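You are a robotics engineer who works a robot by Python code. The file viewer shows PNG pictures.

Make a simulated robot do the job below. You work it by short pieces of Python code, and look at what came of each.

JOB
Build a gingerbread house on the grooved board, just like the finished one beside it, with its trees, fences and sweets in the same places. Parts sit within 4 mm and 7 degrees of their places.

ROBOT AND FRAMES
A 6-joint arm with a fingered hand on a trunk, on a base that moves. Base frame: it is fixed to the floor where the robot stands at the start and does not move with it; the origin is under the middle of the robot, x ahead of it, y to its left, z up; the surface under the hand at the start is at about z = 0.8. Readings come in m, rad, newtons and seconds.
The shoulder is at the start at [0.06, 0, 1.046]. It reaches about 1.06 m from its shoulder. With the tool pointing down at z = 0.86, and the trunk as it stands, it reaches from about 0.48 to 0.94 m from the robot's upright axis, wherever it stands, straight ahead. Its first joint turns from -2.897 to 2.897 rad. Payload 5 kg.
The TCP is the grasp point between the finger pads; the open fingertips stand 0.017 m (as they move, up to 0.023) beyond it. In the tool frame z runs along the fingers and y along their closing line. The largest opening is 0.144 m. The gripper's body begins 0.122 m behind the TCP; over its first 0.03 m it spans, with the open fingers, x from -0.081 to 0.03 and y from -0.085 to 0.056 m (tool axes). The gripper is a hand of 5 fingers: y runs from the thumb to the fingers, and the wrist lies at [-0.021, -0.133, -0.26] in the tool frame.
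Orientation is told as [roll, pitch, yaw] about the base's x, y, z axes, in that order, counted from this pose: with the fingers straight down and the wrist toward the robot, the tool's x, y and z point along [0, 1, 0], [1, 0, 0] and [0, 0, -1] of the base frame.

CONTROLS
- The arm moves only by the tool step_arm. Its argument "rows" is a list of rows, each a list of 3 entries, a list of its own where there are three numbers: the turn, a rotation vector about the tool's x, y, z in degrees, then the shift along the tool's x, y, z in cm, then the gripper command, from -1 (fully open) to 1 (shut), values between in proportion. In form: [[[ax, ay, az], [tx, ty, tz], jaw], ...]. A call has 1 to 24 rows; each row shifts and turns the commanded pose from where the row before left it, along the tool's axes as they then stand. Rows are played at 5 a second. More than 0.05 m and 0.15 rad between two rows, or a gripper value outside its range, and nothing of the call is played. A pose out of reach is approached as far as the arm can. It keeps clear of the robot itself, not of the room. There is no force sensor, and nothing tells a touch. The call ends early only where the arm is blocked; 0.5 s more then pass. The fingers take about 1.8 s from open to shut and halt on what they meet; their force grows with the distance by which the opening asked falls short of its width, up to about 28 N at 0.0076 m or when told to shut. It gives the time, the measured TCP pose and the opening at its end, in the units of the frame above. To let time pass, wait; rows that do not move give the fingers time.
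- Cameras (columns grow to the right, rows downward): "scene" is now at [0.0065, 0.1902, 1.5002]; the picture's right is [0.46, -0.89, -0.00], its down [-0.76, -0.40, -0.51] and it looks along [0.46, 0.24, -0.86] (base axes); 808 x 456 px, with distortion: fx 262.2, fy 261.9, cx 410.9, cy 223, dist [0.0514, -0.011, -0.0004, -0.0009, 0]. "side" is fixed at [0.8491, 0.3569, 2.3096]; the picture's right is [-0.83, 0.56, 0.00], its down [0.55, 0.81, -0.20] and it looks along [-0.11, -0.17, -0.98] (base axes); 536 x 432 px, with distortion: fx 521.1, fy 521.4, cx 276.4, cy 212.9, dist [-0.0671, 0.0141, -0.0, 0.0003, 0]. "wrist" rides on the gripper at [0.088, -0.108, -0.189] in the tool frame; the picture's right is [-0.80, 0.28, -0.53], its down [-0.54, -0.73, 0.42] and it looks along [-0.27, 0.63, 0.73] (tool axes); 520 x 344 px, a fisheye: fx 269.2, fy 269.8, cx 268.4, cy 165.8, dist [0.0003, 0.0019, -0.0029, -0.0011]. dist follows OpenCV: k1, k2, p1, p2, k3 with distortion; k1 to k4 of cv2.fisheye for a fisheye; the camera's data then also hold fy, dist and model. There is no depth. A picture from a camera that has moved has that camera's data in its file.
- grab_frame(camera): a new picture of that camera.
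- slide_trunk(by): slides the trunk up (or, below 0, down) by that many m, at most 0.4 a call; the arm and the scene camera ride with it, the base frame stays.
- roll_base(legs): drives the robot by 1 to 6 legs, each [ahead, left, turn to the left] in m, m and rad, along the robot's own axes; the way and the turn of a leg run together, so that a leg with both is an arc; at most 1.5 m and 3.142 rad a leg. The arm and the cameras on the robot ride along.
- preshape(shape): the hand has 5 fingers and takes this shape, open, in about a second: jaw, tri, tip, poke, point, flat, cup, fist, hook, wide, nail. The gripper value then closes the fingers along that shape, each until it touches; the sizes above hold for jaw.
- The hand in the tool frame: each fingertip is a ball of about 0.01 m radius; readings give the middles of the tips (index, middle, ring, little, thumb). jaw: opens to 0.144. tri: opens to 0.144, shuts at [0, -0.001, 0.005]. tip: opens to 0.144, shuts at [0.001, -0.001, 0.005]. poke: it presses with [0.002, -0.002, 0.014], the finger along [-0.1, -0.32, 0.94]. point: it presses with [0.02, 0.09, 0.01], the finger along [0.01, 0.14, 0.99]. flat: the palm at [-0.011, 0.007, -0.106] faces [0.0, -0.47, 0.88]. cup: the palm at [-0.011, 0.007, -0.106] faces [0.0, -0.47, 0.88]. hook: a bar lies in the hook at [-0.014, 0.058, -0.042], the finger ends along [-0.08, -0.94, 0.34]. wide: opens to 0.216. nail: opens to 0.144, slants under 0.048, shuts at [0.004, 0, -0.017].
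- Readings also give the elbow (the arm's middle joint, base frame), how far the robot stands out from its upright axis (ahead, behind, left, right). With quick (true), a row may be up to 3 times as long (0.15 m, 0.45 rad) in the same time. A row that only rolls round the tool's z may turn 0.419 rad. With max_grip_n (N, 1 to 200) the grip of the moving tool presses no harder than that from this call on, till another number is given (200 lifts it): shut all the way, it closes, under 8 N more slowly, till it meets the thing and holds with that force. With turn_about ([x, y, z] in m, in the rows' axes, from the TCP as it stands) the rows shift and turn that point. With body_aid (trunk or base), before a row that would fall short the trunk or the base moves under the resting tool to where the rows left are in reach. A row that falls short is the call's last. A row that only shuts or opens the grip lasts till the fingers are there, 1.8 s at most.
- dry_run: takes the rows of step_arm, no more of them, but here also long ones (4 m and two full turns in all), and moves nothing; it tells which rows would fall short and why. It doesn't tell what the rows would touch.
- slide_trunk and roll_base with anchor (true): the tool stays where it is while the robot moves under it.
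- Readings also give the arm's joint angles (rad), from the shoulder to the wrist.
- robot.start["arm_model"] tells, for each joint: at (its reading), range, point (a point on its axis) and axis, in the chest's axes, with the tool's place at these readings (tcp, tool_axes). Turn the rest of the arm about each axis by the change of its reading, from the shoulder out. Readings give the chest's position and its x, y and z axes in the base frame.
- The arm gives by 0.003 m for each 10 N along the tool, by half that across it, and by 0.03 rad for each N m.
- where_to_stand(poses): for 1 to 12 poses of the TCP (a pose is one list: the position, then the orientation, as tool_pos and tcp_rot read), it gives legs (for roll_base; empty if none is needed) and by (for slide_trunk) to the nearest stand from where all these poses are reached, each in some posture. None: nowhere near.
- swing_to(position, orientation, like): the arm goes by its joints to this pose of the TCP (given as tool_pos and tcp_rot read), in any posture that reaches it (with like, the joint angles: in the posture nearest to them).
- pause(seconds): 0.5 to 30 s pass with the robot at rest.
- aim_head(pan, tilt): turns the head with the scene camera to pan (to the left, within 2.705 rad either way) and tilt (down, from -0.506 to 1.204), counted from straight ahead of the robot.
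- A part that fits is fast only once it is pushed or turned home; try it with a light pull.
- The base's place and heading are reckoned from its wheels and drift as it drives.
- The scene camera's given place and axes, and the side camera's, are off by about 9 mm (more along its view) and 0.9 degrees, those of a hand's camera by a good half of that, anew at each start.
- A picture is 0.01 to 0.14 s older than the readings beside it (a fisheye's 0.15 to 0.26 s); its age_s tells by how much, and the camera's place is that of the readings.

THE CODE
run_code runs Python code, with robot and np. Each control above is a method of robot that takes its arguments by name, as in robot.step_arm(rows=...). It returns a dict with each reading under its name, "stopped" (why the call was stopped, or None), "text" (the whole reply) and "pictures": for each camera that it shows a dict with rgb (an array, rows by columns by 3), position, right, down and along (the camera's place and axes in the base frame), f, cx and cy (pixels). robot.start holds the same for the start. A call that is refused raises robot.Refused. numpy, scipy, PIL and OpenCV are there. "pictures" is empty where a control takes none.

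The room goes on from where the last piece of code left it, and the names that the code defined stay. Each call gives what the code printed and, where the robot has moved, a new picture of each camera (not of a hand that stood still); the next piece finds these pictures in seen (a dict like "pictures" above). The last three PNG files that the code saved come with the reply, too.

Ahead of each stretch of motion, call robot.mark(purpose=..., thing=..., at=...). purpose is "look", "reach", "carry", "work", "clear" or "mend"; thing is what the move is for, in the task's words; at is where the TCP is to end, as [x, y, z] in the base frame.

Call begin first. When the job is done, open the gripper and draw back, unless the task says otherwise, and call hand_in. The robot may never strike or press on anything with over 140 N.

Request:
begin()

```text
The code runs in /workdir/runs/start0.
t: 0.0
tool_pos: [0.4926, -0.1728, 1.0696]
tcp_rot: [0.001, 0.0, -0.002]
width: 0.1436
shape: jaw
fingertips: [[0.0089, 0.0809, 0.0052], [-0.0162, 0.082, 0.0064], [-0.0386, 0.083, -0.0001], [-0.0614, 0.0793, -0.0256], [0.0, -0.0826, 0.0028]]
joint angles: [0.574, -0.251, 0.0, 2.084, 0.223, 0.935, -1.063]
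elbow: [0.0181, 0.0264, 1.3996]
trunk travel left (down, up): [-0.455, 0.135]
robot x, y, heading: [0.0026, 0.0027, 0.004]
stands out: [0.6, 0.319, 0.319, 0.319]
chest position: [0.0004, -0.0005, 1.0458]
chest axes: [[1.0, 0.0, -0.0003], [0.0, 1.0, -0.0001], [0.0003, 0.0001, 1.0]]
head pan, tilt: [0.478, 1.03]
at 0 s; pictures: scene, wrist, side
```

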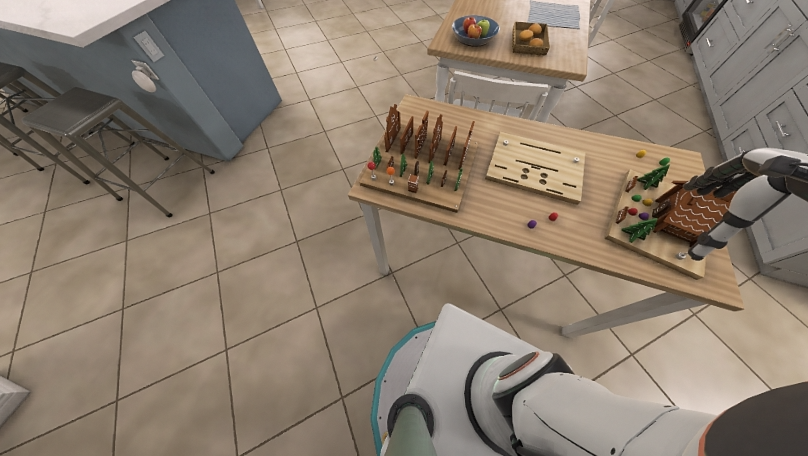

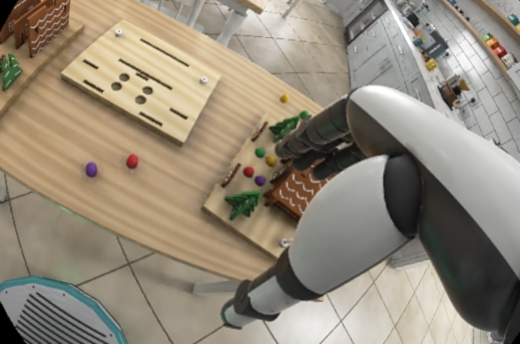

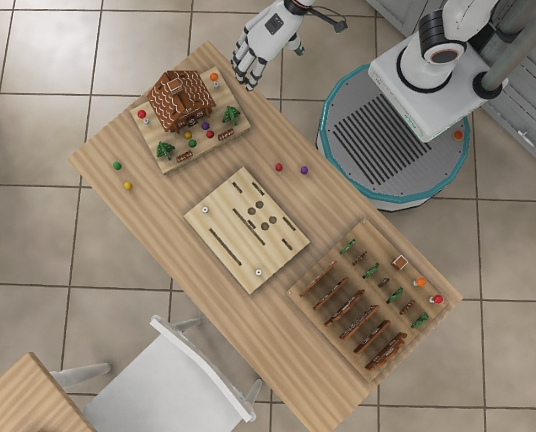

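```python
import cv2, os
from PIL import Image
print(robot.start.keys())
print(robot.start['arm_model'])
for k,v in robot.start['pictures'].items():
    print(k,{a:(b if a!='rgb' else b.shape) for a,b in v.items()})
def crop(p,x0,y0,x1,y1,s,name):
    im=p['rgb'][y0:y1,x0:x1]
    im=cv2.resize(im,None,fx=s,fy=s,interpolation=cv2.INTER_CUBIC)
    Image.fromarray(im).save(name)
P=robot.start['pictures']
crop(P['side'],100,40,280,200,6,'a.png')
crop(P['side'],270,200,470,400,5,'b.png')
crop(P['scene'],340,80,740,300,3,'c.png')
```

```text
dict_keys(['stopped', 'text', 't', 'tool_pos', 'tcp_rot', 'width', 'shape', 'fingertips', 'joint angles', 'elbow', 'trunk travel left (down, up)', 'robot x, y, heading', 'stands out', 'chest position', 'chest axes', 'head pan, tilt', 'pictures', 'arm_model'])
{'at': [0.57439, -0.25185, 0.0, 2.08445, 0.22288, 0.9355, -1.06343], 'range': [[-2.86234, 2.86234], [-1.46608, 2.05949], [0.0, 0.0], [0.03491, 2.56563], [-2.86234, 2.86234], [-2.86234, 2.86234], [-3.00197, 3.00197]], 'point': [[0.0597, 0.0, -0.1714], [0.0597, -0.0001, 0.0003], [0.0374, 0.0143, 0.103], [0.0174, 0.0272, 0.3526], [0.1323, -0.0472, 0.3564], [0.3586, -0.1936, 0.2843], [0.4007, -0.1937, 0.2284]], 'axis': [[0.0003, 0.0001, -1.0], [0.5433, 0.8395, 0.0002], [0.0, 0.0, 0.0], [0.5433, 0.8395, 0.0002], [0.811, -0.5248, -0.2586], [0.906, 0.4196, 0.0557], [0.6017, -0.0011, -0.7987]], 'slides': [False, False, False, False, False, False, False], 'tcp': [0.4919, -0.1726, 0.0241], 'tool_axes': [[0.0013, 1.0, -0.0005], [1.0, -0.0013, -0.0001], [-0.0001, -0.0005, -1.0]]}
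scene {'position': array([0.0065, 0.1902, 1.5002]), 'right': array([ 4.607e-01, -8.875e-01, -1.000e-04]), 'down': array([-0.761 , -0.395 , -0.5147]), 'along': array([ 0.4568,  0.2372, -0.8574]), 'f': 262.2, 'cx': 410.9, 'cy': 223.0, 'fy': 261.9, 'dist': array([ 0.0514, -0.011 , -0.0004, -0.0009,  0.    ]), 'model': 'radial', 'age_s': 0.051, 'rgb': (456, 808, 3)}
wrist {'position': array([ 0.3852, -0.0846,  1.2592]), 'right': array([ 0.2825, -0.7964,  0.5346]), 'down': array([-0.728 , -0.5409, -0.4212]), 'along': array([ 0.6247, -0.2702, -0.7327]), 'f': 269.2, 'cx': 268.4, 'cy': 165.8, 'fy': 269.8, 'dist': array([ 0.0003,  0.0019, -0.0029, -0.0011]), 'model': 'fisheye', 'age_s': 0.233, 'rgb': (344, 520, 3)}
side {'position': array([0.8491, 0.3569, 2.3096]), 'right': array([-0.8255,  0.5645,  0.    ]), 'down': array([ 0.5531,  0.8088, -0.1999]), 'along': array([-0.1128, -0.165 , -0.9798]), 'f': 521.1, 'cx': 276.4, 'cy': 212.9, 'fy': 521.4, 'dist': array([-0.0671,  0.0141, -0.    ,  0.0003,  0.    ]), 'model': 'radial', 'age_s': 0.051, 'rgb': (432, 536, 3)}
at 0 s; pictures: a.png, b.png, c.png
```

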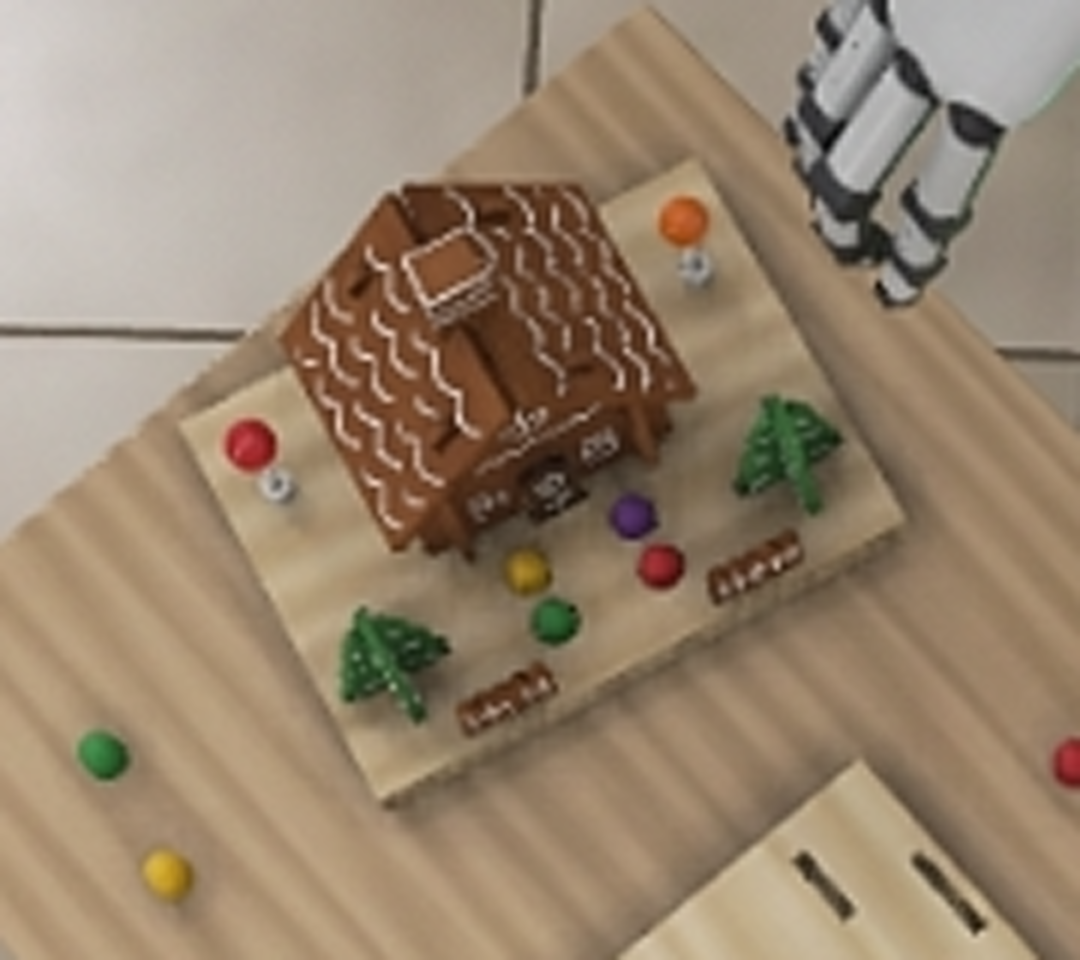

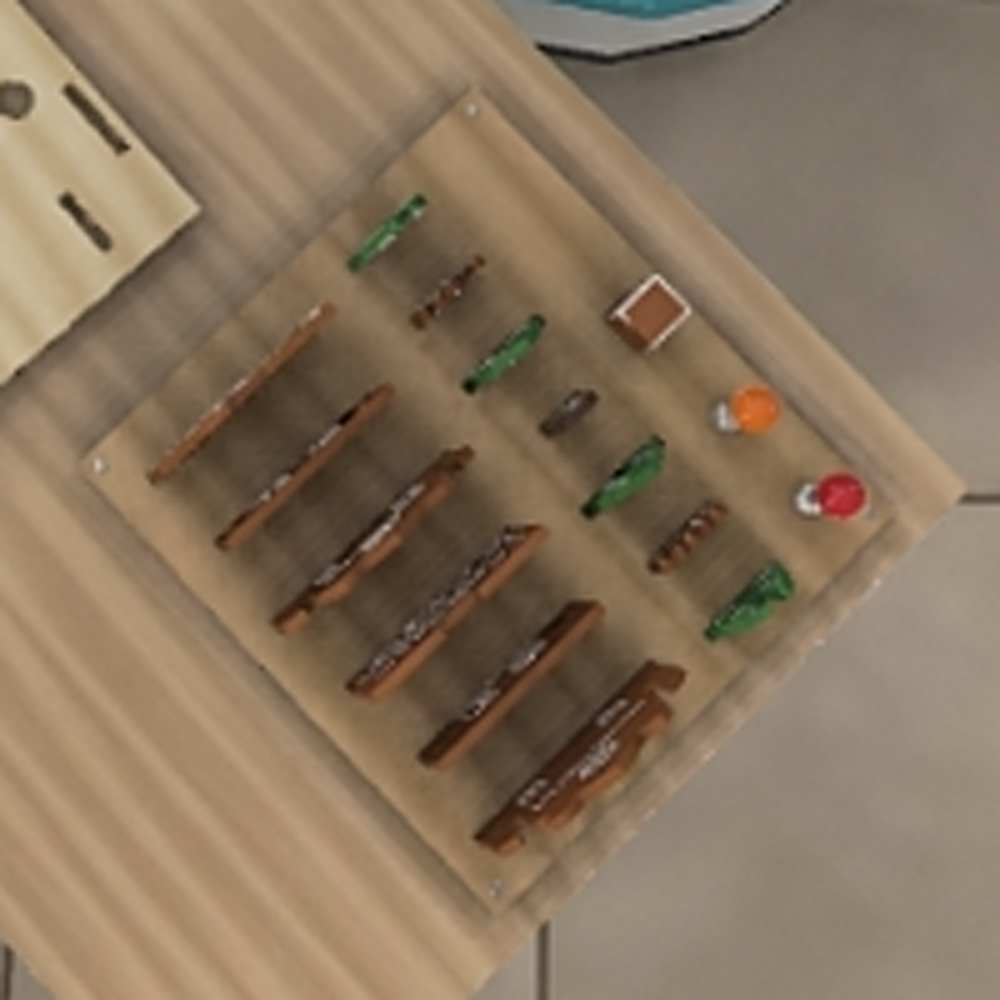

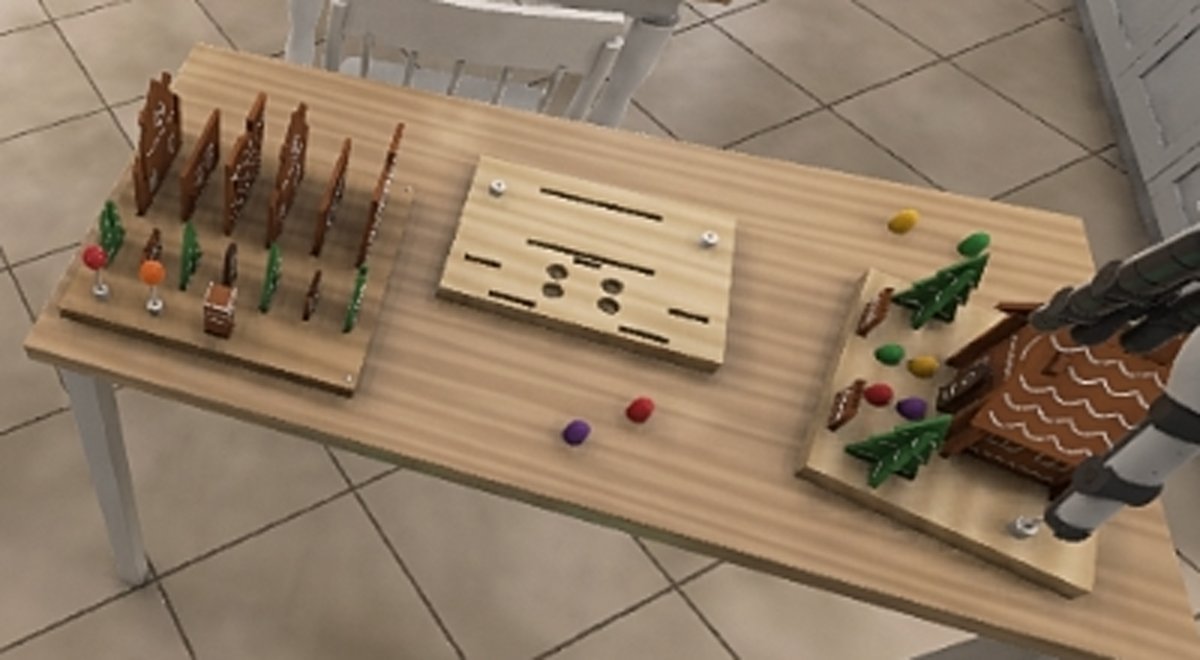

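```python
crop(P['wrist'],0,0,260,200,5,'a.png')
crop(P['wrist'],180,80,380,280,5,'b.png')
crop(P['scene'],350,90,490,220,8,'c.png')
```

```text
at 0 s; pictures: a.png, b.png, c.png
```

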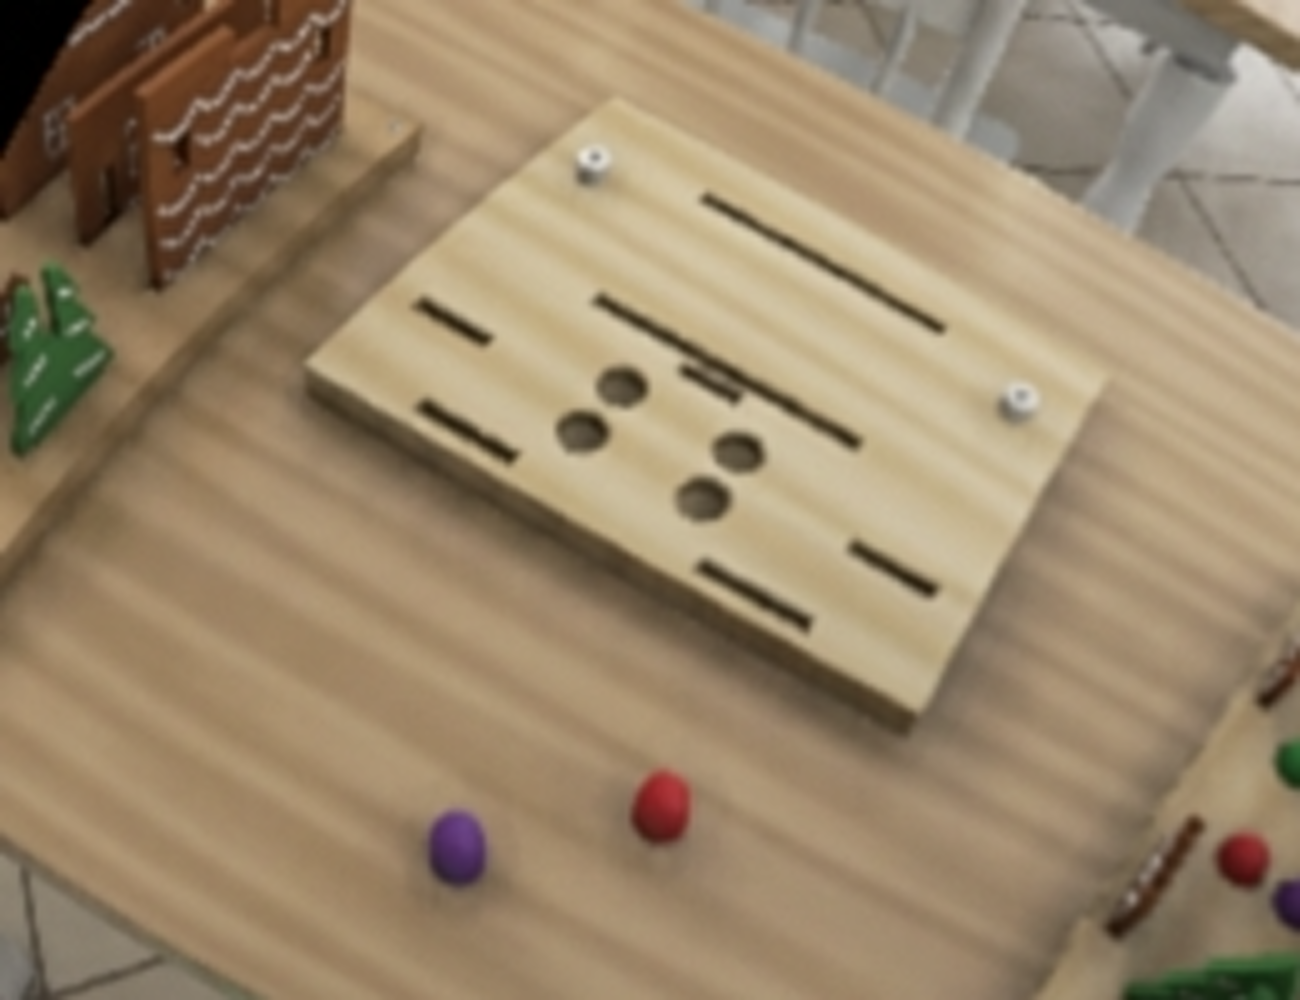

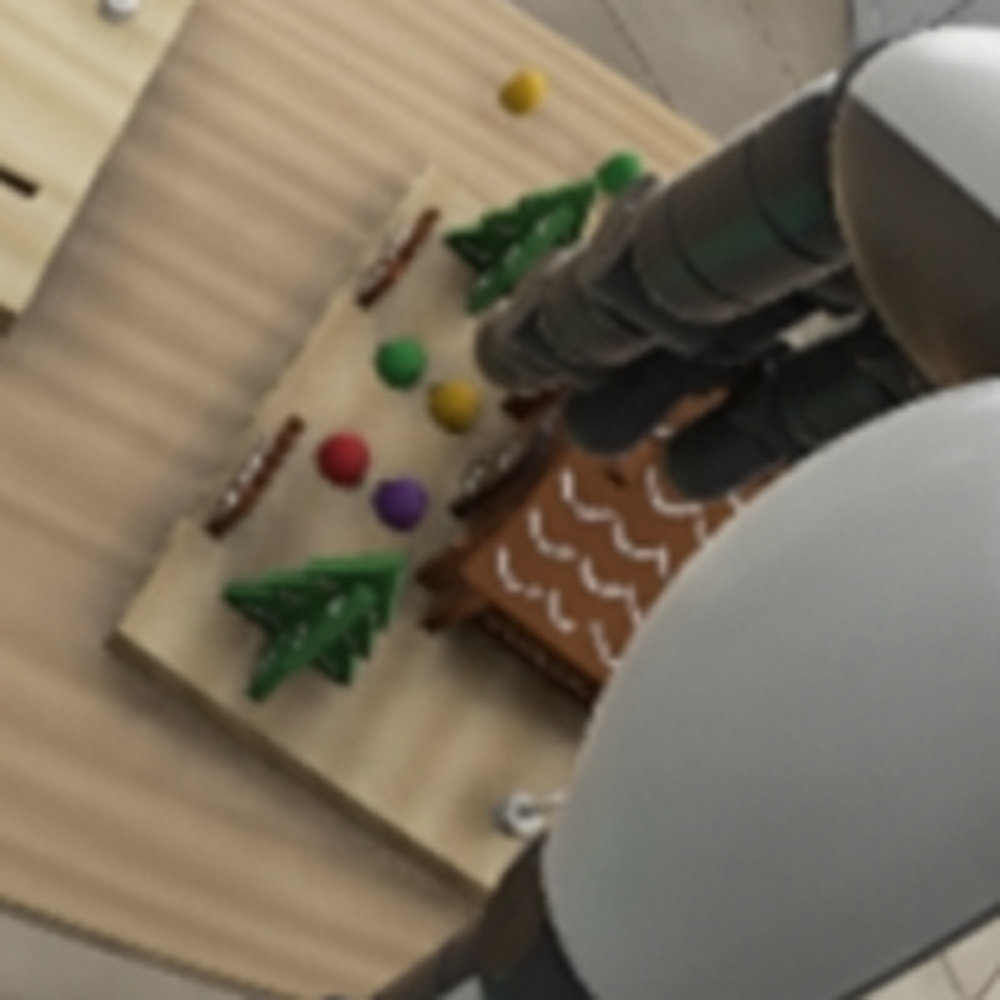

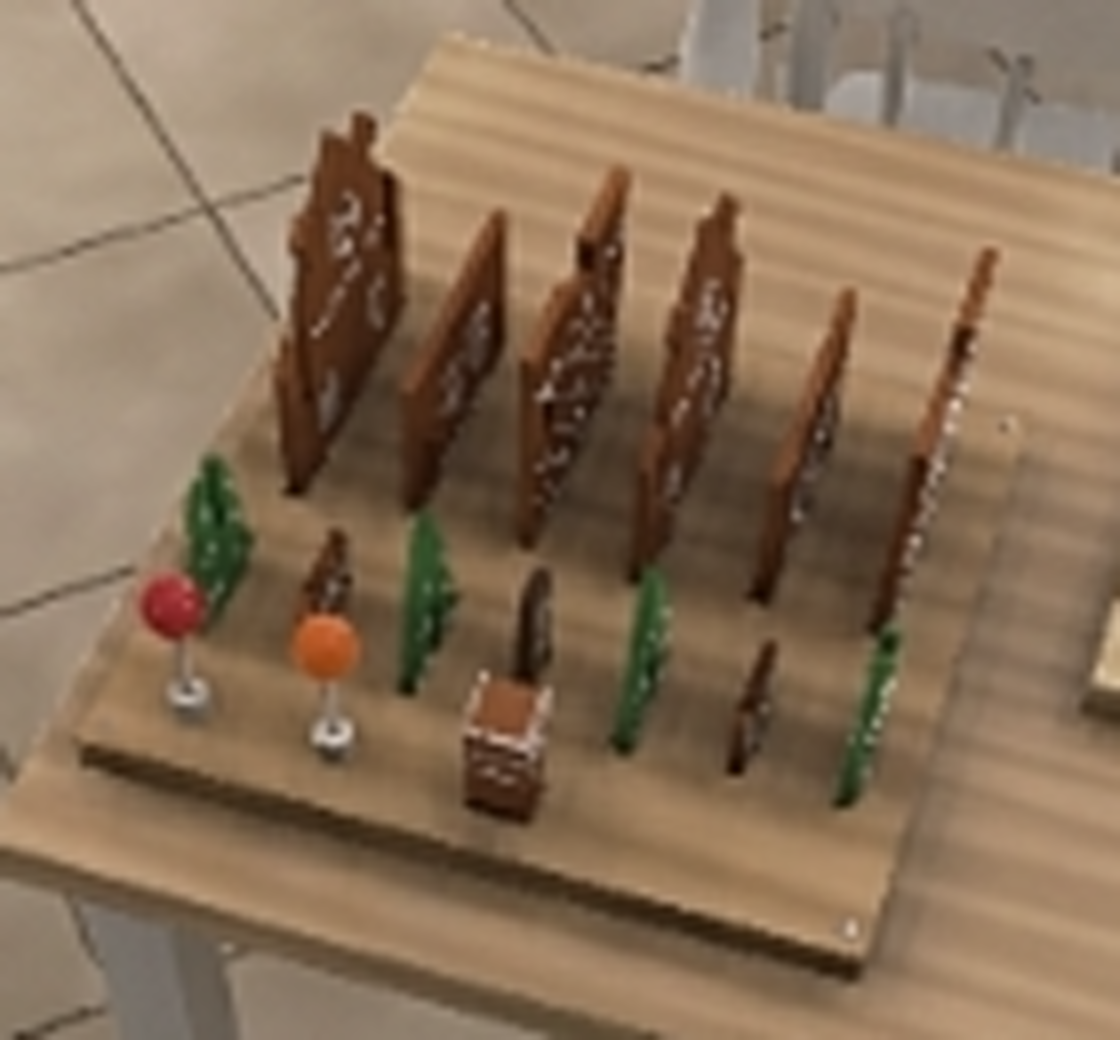

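```python
lib = r'''
import numpy as np, cv2, pickle
from PIL import Image
from scipy.spatial.transform import Rotation as Rot
from scipy.optimize import least_squares
def camR(p): 
    R=np.array([p['right'],p['down'],p['along']],float).T
    u,s,vt=np.linalg.svd(R); return u@vt
def proj_c(p,Xc):
    Xc=np.atleast_2d(Xc); d=p['dist']
    if p['model']=='fisheye':
        r=np.hypot(Xc[:,0],Xc[:,1]); th=np.arctan2(r,Xc[:,2])
        td=th*(1+d[0]*th**2+d[1]*th**4+d[2]*th**6+d[3]*th**8)
        s=td/np.maximum(r,1e-12); x=Xc[:,0]*s;y=Xc[:,1]*s
    else:
        a=Xc[:,0]/Xc[:,2];b=Xc[:,1]/Xc[:,2];r2=a*a+b*b
        k=1+d[0]*r2+d[1]*r2**2+d[4]*r2**3
        x=a*k+2*d[2]*a*b+d[3]*(r2+2*a*a); y=b*k+d[2]*(r2+2*b*b)+2*d[3]*a*b
    return np.stack([p['f']*x+p['cx'],p['fy']*y+p['cy']],1)
def proj(p,X):
    X=np.atleast_2d(np.array(X,float))
    return proj_c(p,(X-p['position'])@camR(p))
def ray_c(p,uv):
    uv=np.atleast_2d(np.array(uv,float)); d=p['dist']
    x=(uv[:,0]-p['cx'])/p['f'];y=(uv[:,1]-p['cy'])/p['fy']
    if p['model']=='fisheye':
        td=np.hypot(x,y);th=td.copy()
        for i in range(20): th=td/(1+d[0]*th**2+d[1]*th**4+d[2]*th**6+d[3]*th**8)
        s=np.sin(th)/np.maximum(td,1e-12)
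        v=np.stack([x*s,y*s,np.cos(th)],1)
    else:
        a=x.copy();b=y.copy()
        for i in range(30):
            r2=a*a+b*b;k=1+d[0]*r2+d[1]*r2**2+d[4]*r2**3
            a,b=(x-2*d[2]*a*b-d[3]*(r2+2*a*a))/k,(y-d[2]*(r2+2*b*b)-2*d[3]*a*b)/k
        v=np.stack([a,b,np.ones_like(a)],1); v/=np.linalg.norm(v,axis=1)[:,None]
    return v
def ray(p,uv): return ray_c(p,uv)@camR(p).T
def hit(p,uv,z=None,p0=None,n=None):
    v=ray(p,uv)
    if z is not None: p0=np.array([0,0,z]);n=np.array([0,0,1.])
    t=((np.array(p0)-p['position'])@n)/(v@n)
    return p['position']+v*t[:,None]
def tri(obs):
    A=np.zeros((3,3));b=np.zeros(3)
    for p,uv in obs:
        v=ray(p,uv)[0];M=np.eye(3)-np.outer(v,v);A+=M;b+=M@p['position']
    X=np.linalg.solve(A,b)
    f=lambda X: np.concatenate([proj(p,X)[0]-np.array(uv) for p,uv in obs])
    r=least_squares(f,X); return r.x,r.fun
def crop(p,x0,y0,x1,y1,s,name,pts=None,lines=None,gam=1.0,grid=True):
    rgb=p['rgb'] if isinstance(p,dict) else p
    H,W=rgb.shape[:2]; x0=max(0,int(x0));y0=max(0,int(y0));x1=min(W,int(x1));y1=min(H,int(y1))
    im=rgb[y0:y1,x0:x1].astype(np.float32)
    im=cv2.resize(im,None,fx=s,fy=s,interpolation=cv2.INTER_CUBIC)
    im=(255*(np.clip(im,0,255)/255)**gam).astype(np.uint8).copy()
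    T=lambda uv:(np.atleast_2d(uv)-[x0,y0]+0.5)*s-0.5
    if lines is not None:
        for L in lines:
            col=(0,255,255)
            if isinstance(L,tuple): L,col=L
            cv2.polylines(im,[np.round(T(L)*16).astype(np.int32)],False,col,1,cv2.LINE_AA,4)
    if pts is not None:
        for q in T(pts): cv2.drawMarker(im,(int(round(q[0])),int(round(q[1]))),(255,0,255),cv2.MARKER_CROSS,9,1)
    if grid:
        st=10 if s>=5 else 20
        for x in range((x0//st+1)*st,x1,st):
            X=int(round(T([x,0])[0,0])); cv2.line(im,(X,0),(X,8),(255,255,0),1); cv2.putText(im,str(x),(X-12,20),0,0.38,(255,255,0),1,cv2.LINE_AA)
        for y in range((y0//st+1)*st,y1,st):
            Y=int(round(T([0,y])[0,1])); cv2.line(im,(0,Y),(8,Y),(255,255,0),1); cv2.putText(im,str(y),(10,Y+4),0,0.38,(255,255,0),1,cv2.LINE_AA)
    if name: Image.fromarray(im).save(name)
    return im
R0=np.array([[0,1,0],[1,0,0],[0,0,-1.]]).T
def rpy2R(rpy): return Rot.from_euler('xyz',rpy).as_matrix()@R0
def R2rpy(R): return Rot.from_matrix(R@R0.T).as_euler('xyz')
'''
open('lib.py','w').write(lib); exec(lib)
np.set_printoptions(precision=4,suppress=True,linewidth=160)
import time
def grab(cam,n=4):
    rs=[robot.grab_frame(camera=cam) for i in range(n)]
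    p=dict(rs[-1]['pictures'][cam]); ims=[r['pictures'][cam]['rgb'].astype(np.float32) for r in rs]
    p['rgb']=np.mean(ims,0); p['std']=np.std(ims,0).mean()
    p['rd']={k:v for k,v in rs[-1].items() if k not in('pictures',)}
    return p
t0=time.time()
V0={c:grab(c,6) for c in ['side','scene','wrist']}
print(time.time()-t0)
for c in V0: print(c,V0[c]['std'],V0[c]['position'])
print(V0['side']['rd'])
crop(V0['side'],175,155,320,300,7,'a.png')
crop(V0['scene'],475,120,600,235,8,'b.png')
crop(V0['wrist'],50,10,230,190,6,'c.png')
```

```text
19.130194425582886
side 0.66385406 [0.8491 0.3569 2.3096]
scene 0.66311085 [0.0065 0.1902 1.5002]
wrist 7.6783714 [ 0.3852 -0.0846  1.2592]
{'stopped': None, 'text': 'taken', 'taken': ''}
at 0 s; pictures: a.png, b.png, c.png
```

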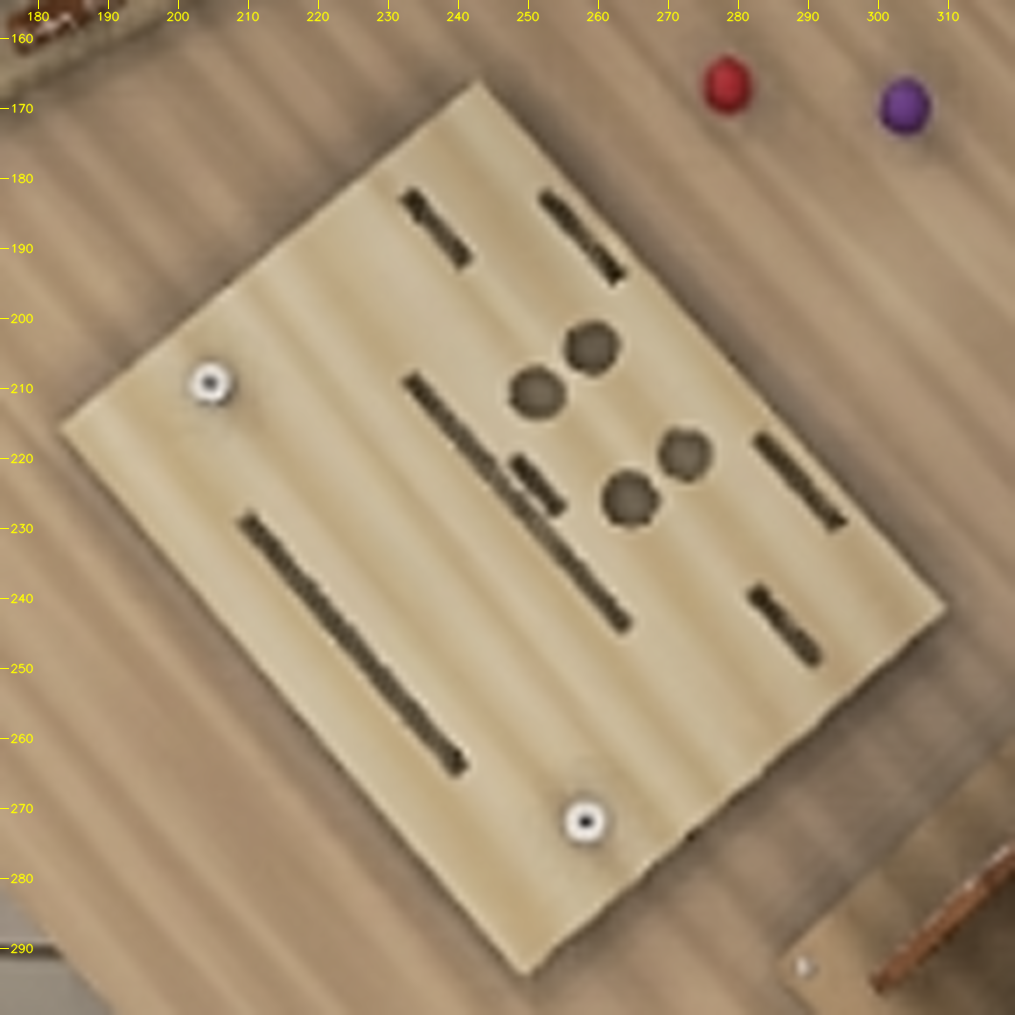

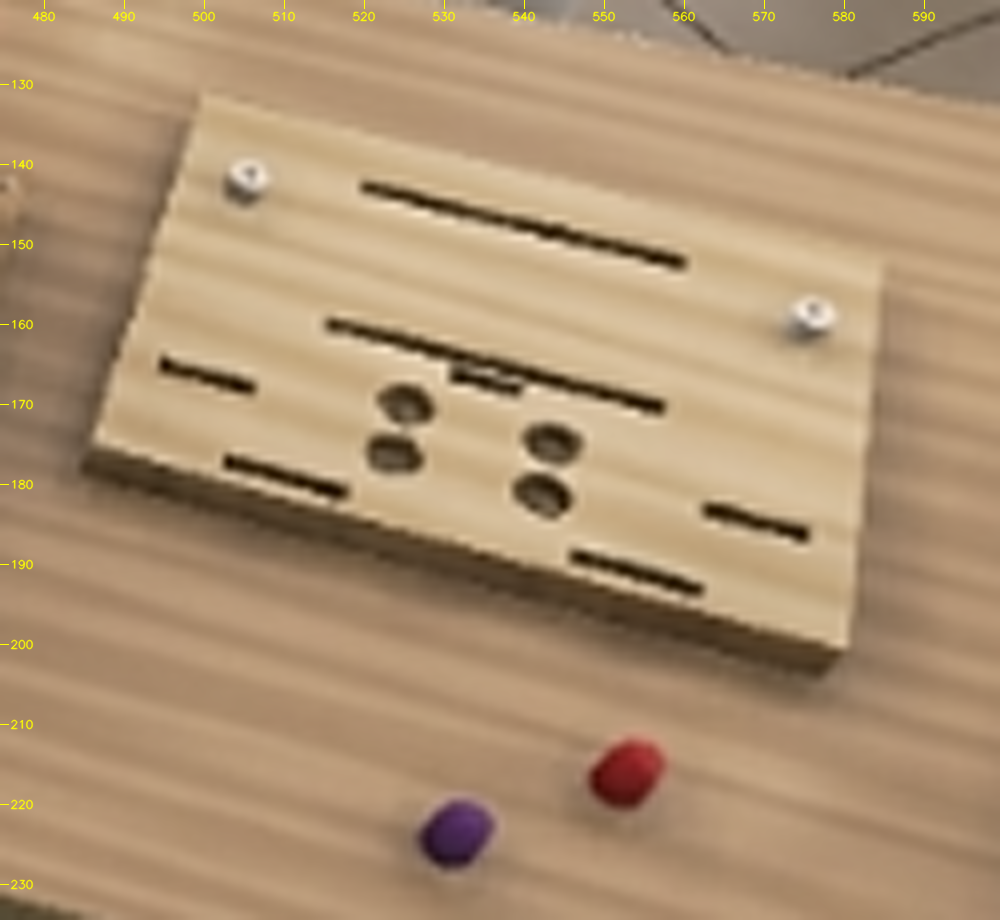

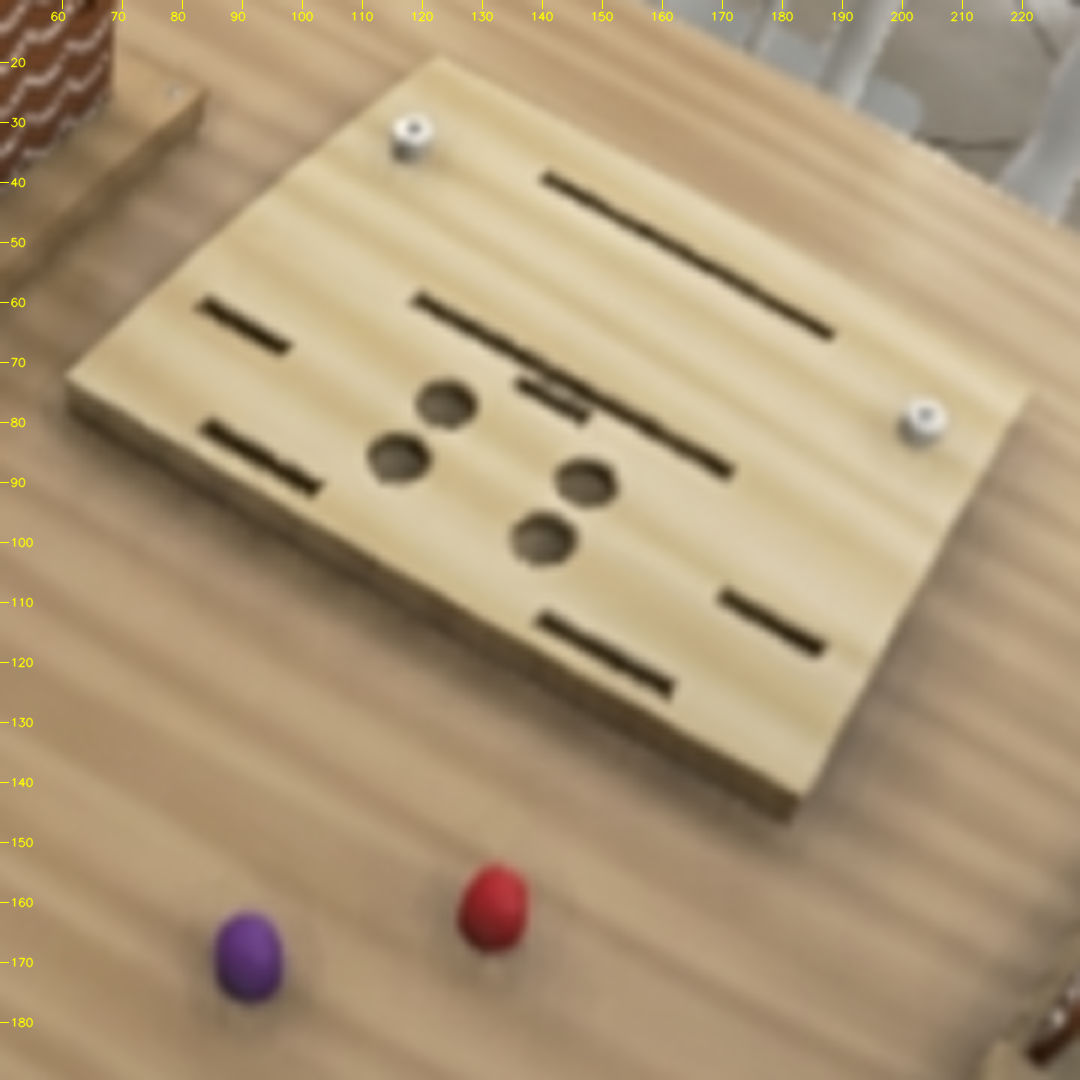

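```python
def uc(X,Y,x0,y0,s): return np.array([x0+(X+.5)/s-.5,y0+(Y+.5)/s-.5])
F={ # side, scene, wrist
'cNR':[(478,79),(847,648),(803,795)],'cNL':[(949,606),(92,443),(66,375)],'cFL':[(526,977),(202,93),(439,56)],'cFR':[(60,428),(884,262),(1031,394)],
'hNR':[(592,348),(543,495),(544,539)],'hFR':[(538,393),(553,443),(587,483)],'hNL':[(685,455),(395,454),(399,458)],'hFL':[(631,499),(407,404),(447,404)],
'sR':[(210,383),(814,310),(926,414)],'sL':[(585,821),(250,173),(414,128)],
'bR':[(245,516),(687,263),(834,336)],'bL':[(461,770),(361,186),(542,176)],
'fR':[(408,376),(665,408),(733,474)],'fL':[(628,629),(326,324),(414,297)],
'dR':[(515,458),(521,390),(589,419)],'dL':[(561,512),(450,376),(516,381)],
'tRo':[(408,193),(809,535),(825,652)],'tRi':[(467,264),(704,510),(720,595)],
'tLi':[(753,589),(256,388),(290,351)],'tLo':[(816,663),(160,364),(200,302)],
'eRo':[(543,195),(704,590),(673,691)],'eRi':[(621,279),(571,555),(538,617)],
'eLi':[(758,436),(349,493),(321,491)],'eLo':[(840,526),(224,461),(203,426)],
'gR':[(728,86),(627,774),(494,908)],'gP':[(905,106),(457,834),(249,958)]}
cr={'side':(175,155,7),'scene':(475,120,8),'wrist':(50,10,6)}
O0={k:{c:uc(*v[i],*cr[c]) for i,c in enumerate(['side','scene','wrist'])} for k,v in F.items()}
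X0={}
for k,o in O0.items():
    X,r=tri([(V0[c],o[c]) for c in o]); X0[k]=X; print(k,X,r.round(1))
```

```text
cNR [ 0.6833 -0.0622  0.8236] [-0.1  1.9  3.   0.8 -1.4 -0. ]
cNL [0.6479 0.2332 0.8297] [-0.1  1.2  2.1  0.1 -1.2  0.3]
cFL [0.8747 0.2585 0.8302] [-0.6  0.7  2.2 -0.2 -1.9  0.3]
cFR [ 0.9092 -0.0385  0.8235] [-0.4  0.8  2.5 -0.2 -2.1  0.4]
hNR [0.708  0.0605 0.8252] [-0.2  1.4  2.4  0.2 -1.3  0.2]
hFR [0.7372 0.0636 0.826 ] [-0.2  1.3  2.4  0.2 -1.4  0.3]
hNL [0.7013 0.1198 0.8259] [-0.1  1.3  2.2  0.3 -1.1  0.1]
hFL [0.7303 0.1225 0.8271] [-0.2  1.3  2.4  0.2 -1.3  0.2]
sR [ 0.8474 -0.014   0.8379] [-0.2  1.3  2.9  0.1 -1.9  0.3]
sL [0.8197 0.2224 0.8414] [-0.1  1.   2.2 -0.2 -1.4  0.4]
bR [0.8658 0.0373 0.8277] [-0.4  0.9  2.5 -0.2 -1.9  0.4]
bL [0.8497 0.1756 0.8283] [-0.2  1.   2.4 -0.2 -1.6  0.4]
fR [0.7779 0.0269 0.8259] [-0.2  1.3  2.6  0.1 -1.6  0.3]
fL [0.7615 0.1661 0.8271] [-0.2  1.1  2.3 -0.2 -1.4  0.4]
dR [0.7607 0.0812 0.8263] [-0.3  1.4  2.8  0.2 -1.7  0.3]
dL [0.7567 0.111  0.8261] [ 0.   1.3  2.4 -0.2 -1.2  0.5]
tRo [ 0.7355 -0.0392  0.8242] [-0.5  1.5  3.   0.4 -2.   0.2]
tRi [0.7311 0.001  0.8238] [-0.2  1.5  2.6  0.2 -1.5  0.3]
tLi [0.7102 0.1814 0.8274] [-0.3  1.2  2.3  0.2 -1.4  0.2]
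tLo [0.7051 0.2222 0.828 ] [ 0.2  1.2  2.2 -0.  -0.9  0.3]
eRo [ 0.6887 -0.0071  0.8229] [-0.5  1.3  2.4  0.5 -1.5  0.1]
eRi [0.6816 0.0432 0.8248] [-0.1  1.5  2.5  0.4 -1.2  0.2]
eLi [0.6722 0.1306 0.8264] [-0.1  1.4  2.3  0.3 -1.2  0.2]
eLo [0.6656 0.1808 0.8267] [-0.1  1.4  2.3  0.3 -1.2  0.2]
gR [ 0.5954 -0.0029  0.8118] [-0.   1.9  2.5  0.9 -1.  -0. ]
gP [0.5377 0.0476 0.8126] [ 0.2  1.9  2.3  1.1 -0.8 -0.2]
at 0 s; pictures: none, as the robot has not moved
```

```python
crop(V0['side'],280,210,460,390,6,'a.png',gam=0.8)
crop(V0['scene'],352,95,487,220,8,'b.png',gam=0.8)
crop(V0['side'],115,55,265,185,8,'c.png',gam=0.8)
```

```text
at 0 s; pictures: a.png, b.png, c.png
```

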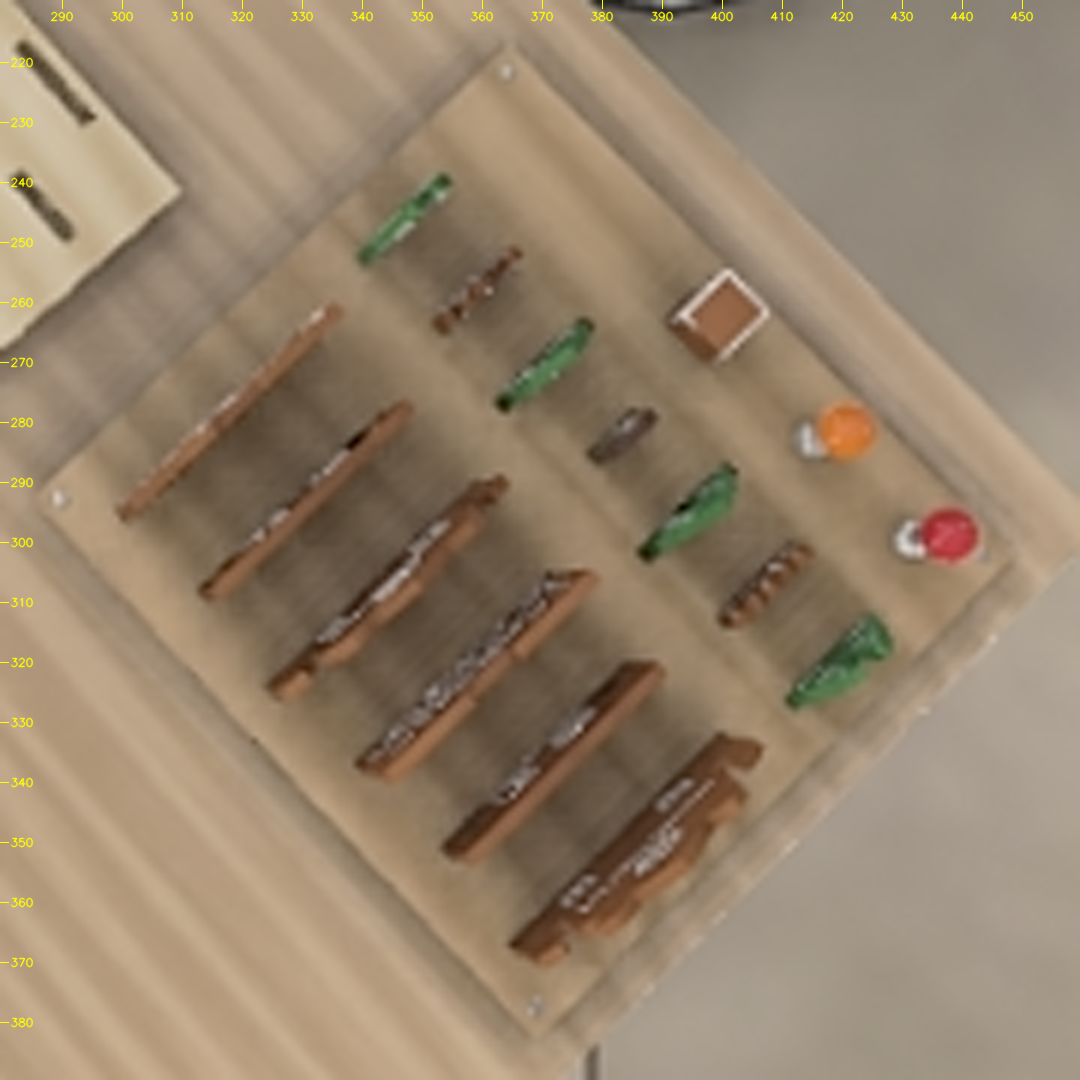

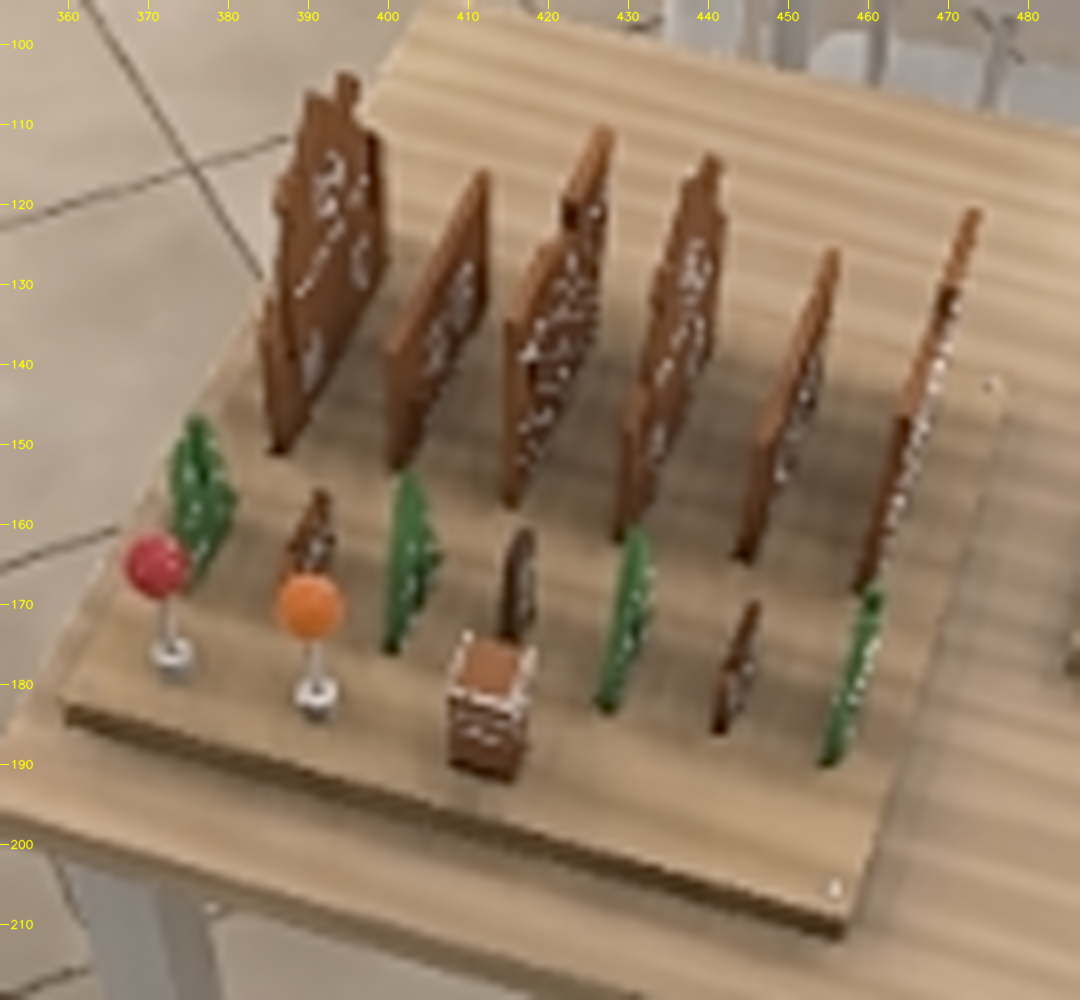

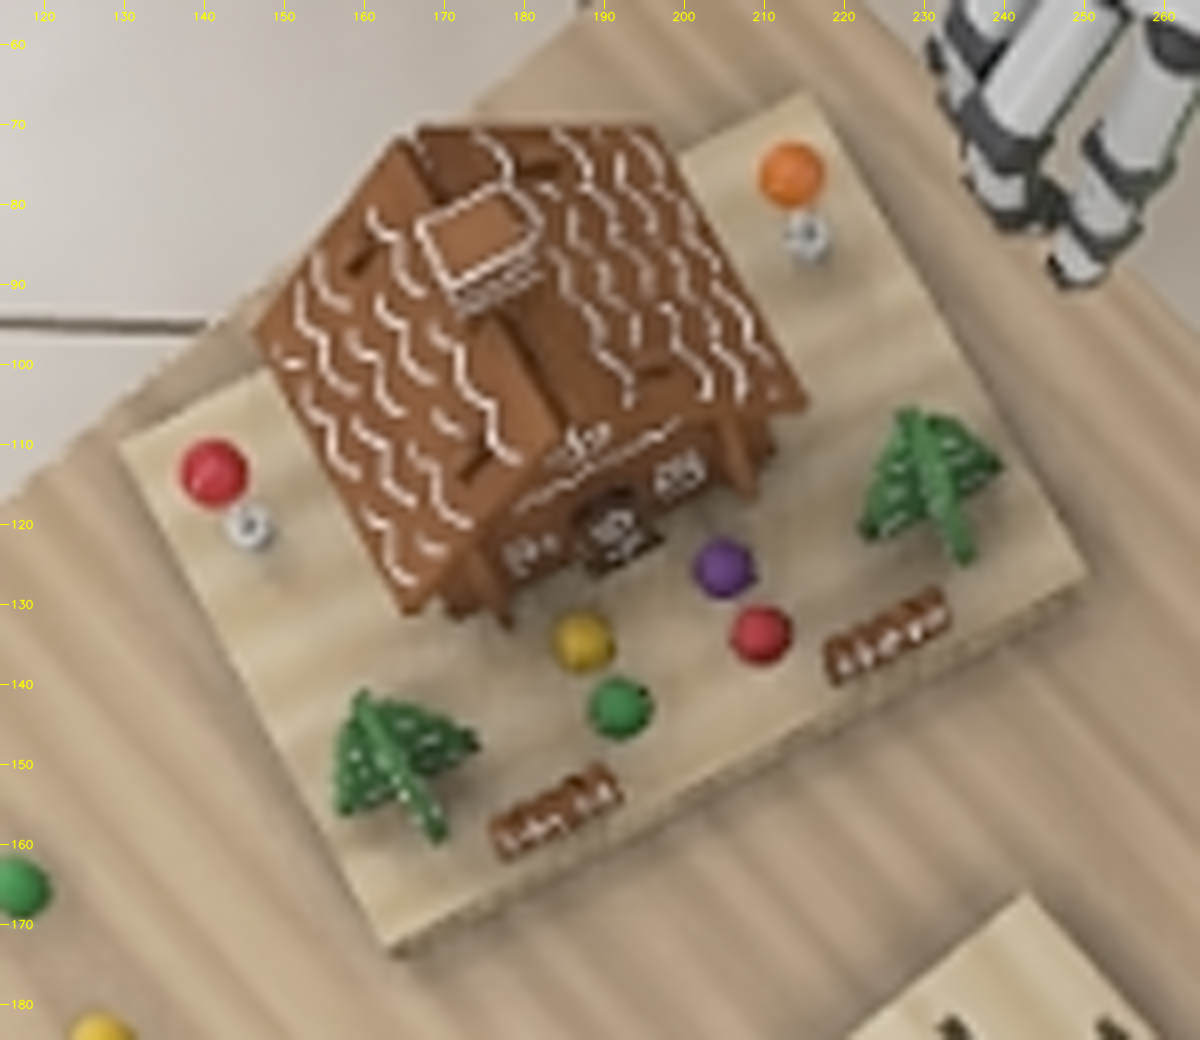

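```python
G={'scrNR':[(507,71),(835,887)],'scrFR':[(58,497),(992,383)],'red':[(949,535),(157,566)],'or':[(846,432),(310,606)],'chim':[(722,313),(493,668)],
'side2_topfar':[(463,855),(483,173)],'side2_topnear':[(657,670),(396,350)],'roof2_topfar':[(385,773),(603,130)],'roof2_topnear':[(590,577),(514,320)],
'side1_topfar':[(210,592),(831,252)],'side1_topnear':[(407,407),(765,435)],'roof1_topfar':[(126,513),(975,210)],'roof1_topnear':[(336,310),(905,417)]}
for k,v in G.items():
    X,r=tri([(V0['side'],uc(*v[0],280,210,6)),(V0['scene'],uc(*v[1],352,95,8))]); print(k,X,r.round(1))
lib2=r'''
AM=robot.start['arm_model']
Q0=np.array(AM['at']); QR=np.array(AM['range']); JP=np.array(AM['point']); JA=np.array(AM['axis'])
JI=[0,1,3,4,5,6]
TCP0=np.array(AM['tcp']); 
u,s_,vt=np.linalg.svd(np.array(AM['tool_axes']).T); TR0=u@vt
def fk(q,pts=False):
    R=np.eye(3);t=np.zeros(3);out=[];ax=[]
    for i in JI:
        a=JA[i]/np.linalg.norm(JA[i]); out.append(R@JP[i]+t); ax.append(R@a)
        Ri=Rot.from_rotvec(a*(q[i]-Q0[i])).as_matrix()
        t=R@(JP[i]-Ri@JP[i])+t; R=R@Ri
    if pts: return R@TCP0+t,R@TR0,np.array(out),np.array(ax)
    return R@TCP0+t,R@TR0
def ik(p,R,q0,n=60):
    q=np.array(q0,float)
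    for it in range(n):
        pp,RR,P_,A_=fk(q,True)
        e=np.r_[p-pp,0.3*Rot.from_matrix(R@RR.T).as_rotvec()]
        J=np.vstack([np.cross(A_,pp-P_).T,0.3*A_.T])
        if np.linalg.norm(e)<1e-5: break
        dq=J.T@np.linalg.solve(J@J.T+1e-4*np.eye(6),e)
        m=np.abs(dq).max()
        if m>0.3: dq*=0.3/m
        q[JI]+=dq; q=np.clip(q,QR[:,0],QR[:,1])
    return q,np.linalg.norm(e),np.linalg.svd(J)[1][-1]
'''
open('lib2.py','w').write(lib2); exec(lib2)
print(fk(Q0))
chest=np.array([0,0,1.046])
def track(path,chest=chest,q=Q0,n=10,verbose=True):
    q=np.array(q); p0,Ra=fk(q); p0=p0+chest; res=[]
    for p,rpy in path:
        Rb=rpy2R(np.radians(rpy)); rv=Rot.from_matrix(Rb@Ra.T).as_rotvec(); em=0;sm=9
        for s in np.linspace(0,1,n+1)[1:]:
            q,e,sv=ik(p0+(np.array(p)-p0)*s-chest,Rot.from_rotvec(rv*s).as_matrix()@Ra,q); em=max(em,e);sm=min(sm,sv)
        if verbose: print(p,rpy,q.round(2),'err %.4f sv %.3f'%(em,sm))
        res.append((q.copy(),em,sm)); p0=np.array(p,float);Ra=Rb
    return res
for y in [-150,-120,-90,-60,-30,0,30,60,90,120,150]:
    pass
r=track([([0.75,0.1,0.95],[0,0,y]) for y in range(0,200,20)])
r=track([([0.75,0.1,0.95],[0,0,-y]) for y in range(0,200,20)])
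```

```text
scrNR [0.4834 0.2759 0.8325] [1.  1.  1.5 0.4]
scrFR [0.777  0.3197 0.8278] [0.8 0.8 1.4 0.4]
red [0.4589 0.5614 0.8932] [0.5 0.2 0.6 0.1]
or [0.4691 0.4986 0.8926] [0.6 0.4 0.8 0.2]
chim [0.4809 0.4245 0.8839] [0.9 0.6 1.2 0.2]
side2_topfar [0.7217 0.551  0.8953] [1.  0.6 1.6 0.3]
side2_topnear [0.604  0.5339 0.8967] [0.6 0.4 0.8 0.2]
roof2_topfar [0.7321 0.4996 0.9268] [1.  0.7 1.6 0.3]
roof2_topnear [0.6097 0.4817 0.928 ] [0.8 0.5 1.1 0.2]
side1_topfar [0.7477 0.3952 0.8921] [1.1 1.  1.9 0.4]
side1_topnear [0.6278 0.3771 0.8979] [0.8 0.7 1.3 0.3]
roof1_topfar [0.761  0.3442 0.9224] [0.7 0.7 1.2 0.3]
roof1_topnear [0.633  0.3244 0.9251] [0.9 0.8 1.4 0.3]
(array([ 0.4919, -0.1726,  0.0241]), array([[ 0.0013,  1.    , -0.0001],
       [ 1.    , -0.0013, -0.0005],
       [-0.0005, -0.0001, -1.    ]]))
[0.75, 0.1, 0.95] [0, 0, 0] [-0.14  0.41  0.    1.62 -0.33  0.56  0.13] err 0.0000 sv 0.064
[0.75, 0.1, 0.95] [0, 0, 20] [-0.06  0.44  0.    1.57  0.19  0.62 -0.69] err 0.0000 sv 0.068
[0.75, 0.1, 0.95] [0, 0, 40] [ 0.    0.52  0.    1.45  0.38  0.87 -1.3 ] err 0.0000 sv 0.076
[0.75, 0.1, 0.95] [0, 0, 60] [ 0.04  0.64  0.    1.27  0.35  1.2  -1.72] err 0.0000 sv 0.090
[0.75, 0.1, 0.95] [0, 0, 80] [ 0.05  0.8   0.    1.    0.2   1.57 -2.07] err 0.0000 sv 0.074
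[0.75, 0.1, 0.95] [0, 0, 100] [ 0.04  1.03  0.    0.6  -0.04  2.03 -2.45] err 0.0000 sv 0.040
[0.75, 0.1, 0.95] [0, 0, 120] [ 0.01  1.33  0.    0.06 -0.45  2.63 -2.96] err 0.0231 sv 0.000
[0.75, 0.1, 0.95] [0, 0, 140] [-0.03  1.33  0.    0.06 -0.62  2.8  -3.  ] err 0.1134 sv 0.014
[0.75, 0.1, 0.95] [0, 0, 160] [-0.08  1.15  0.    0.36 -0.81  2.71 -3.  ] err 0.2840 sv 0.000
[0.75, 0.1, 0.95] [0, 0, 180] [-0.15  1.18  0.    0.26 -1.33  2.86 -3.  ] err 0.4165 sv 0.000
[0.75, 0.1, 0.95] [0, 0, 0] [-0.14  0.41  0.    1.62 -0.33  0.56  0.13] err 0.0000 sv 0.064
[0.75, 0.1, 0.95] [0, 0, -20] [-0.22  0.43  0.    1.58 -0.77  0.75  0.76] err 0.0000 sv 0.069
[0.75, 0.1, 0.95] [0, 0, -40] [-0.29  0.51  0.    1.47 -0.98  1.05  1.07] err 0.0000 sv 0.084
[0.75, 0.1, 0.95] [0, 0, -60] [-0.33  0.63  0.    1.28 -1.09  1.4   1.23] err 0.0000 sv 0.087
[0.75, 0.1, 0.95] [0, 0, -80] [-0.34  0.78  0.    1.03 -1.19  1.78  1.29] err 0.0000 sv 0.068
[0.75, 0.1, 0.95] [0, 0, -100] [-0.33  1.    0.    0.65 -1.39  2.26  1.22] err 0.0000 sv 0.035
[0.75, 0.1, 0.95] [0, 0, -120] [-0.3   1.27  0.    0.17 -2.09  2.86  0.63] err 0.0319 sv 0.000
[0.75, 0.1, 0.95] [0, 0, -140] [-0.68  2.06  0.    0.03 -2.28  2.3  -3.  ] err 0.7422 sv 0.014
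[0.75, 0.1, 0.95] [0, 0, -160] [-0.7   2.06  0.    0.03 -2.36  2.43 -3.  ] err 0.6231 sv 0.019
[0.75, 0.1, 0.95] [0, 0, -180] [-0.7   2.06  0.    0.03 -2.47  2.6  -3.  ] err 0.6480 sv 0.019
at 0 s; pictures: none, as the robot has not moved
```

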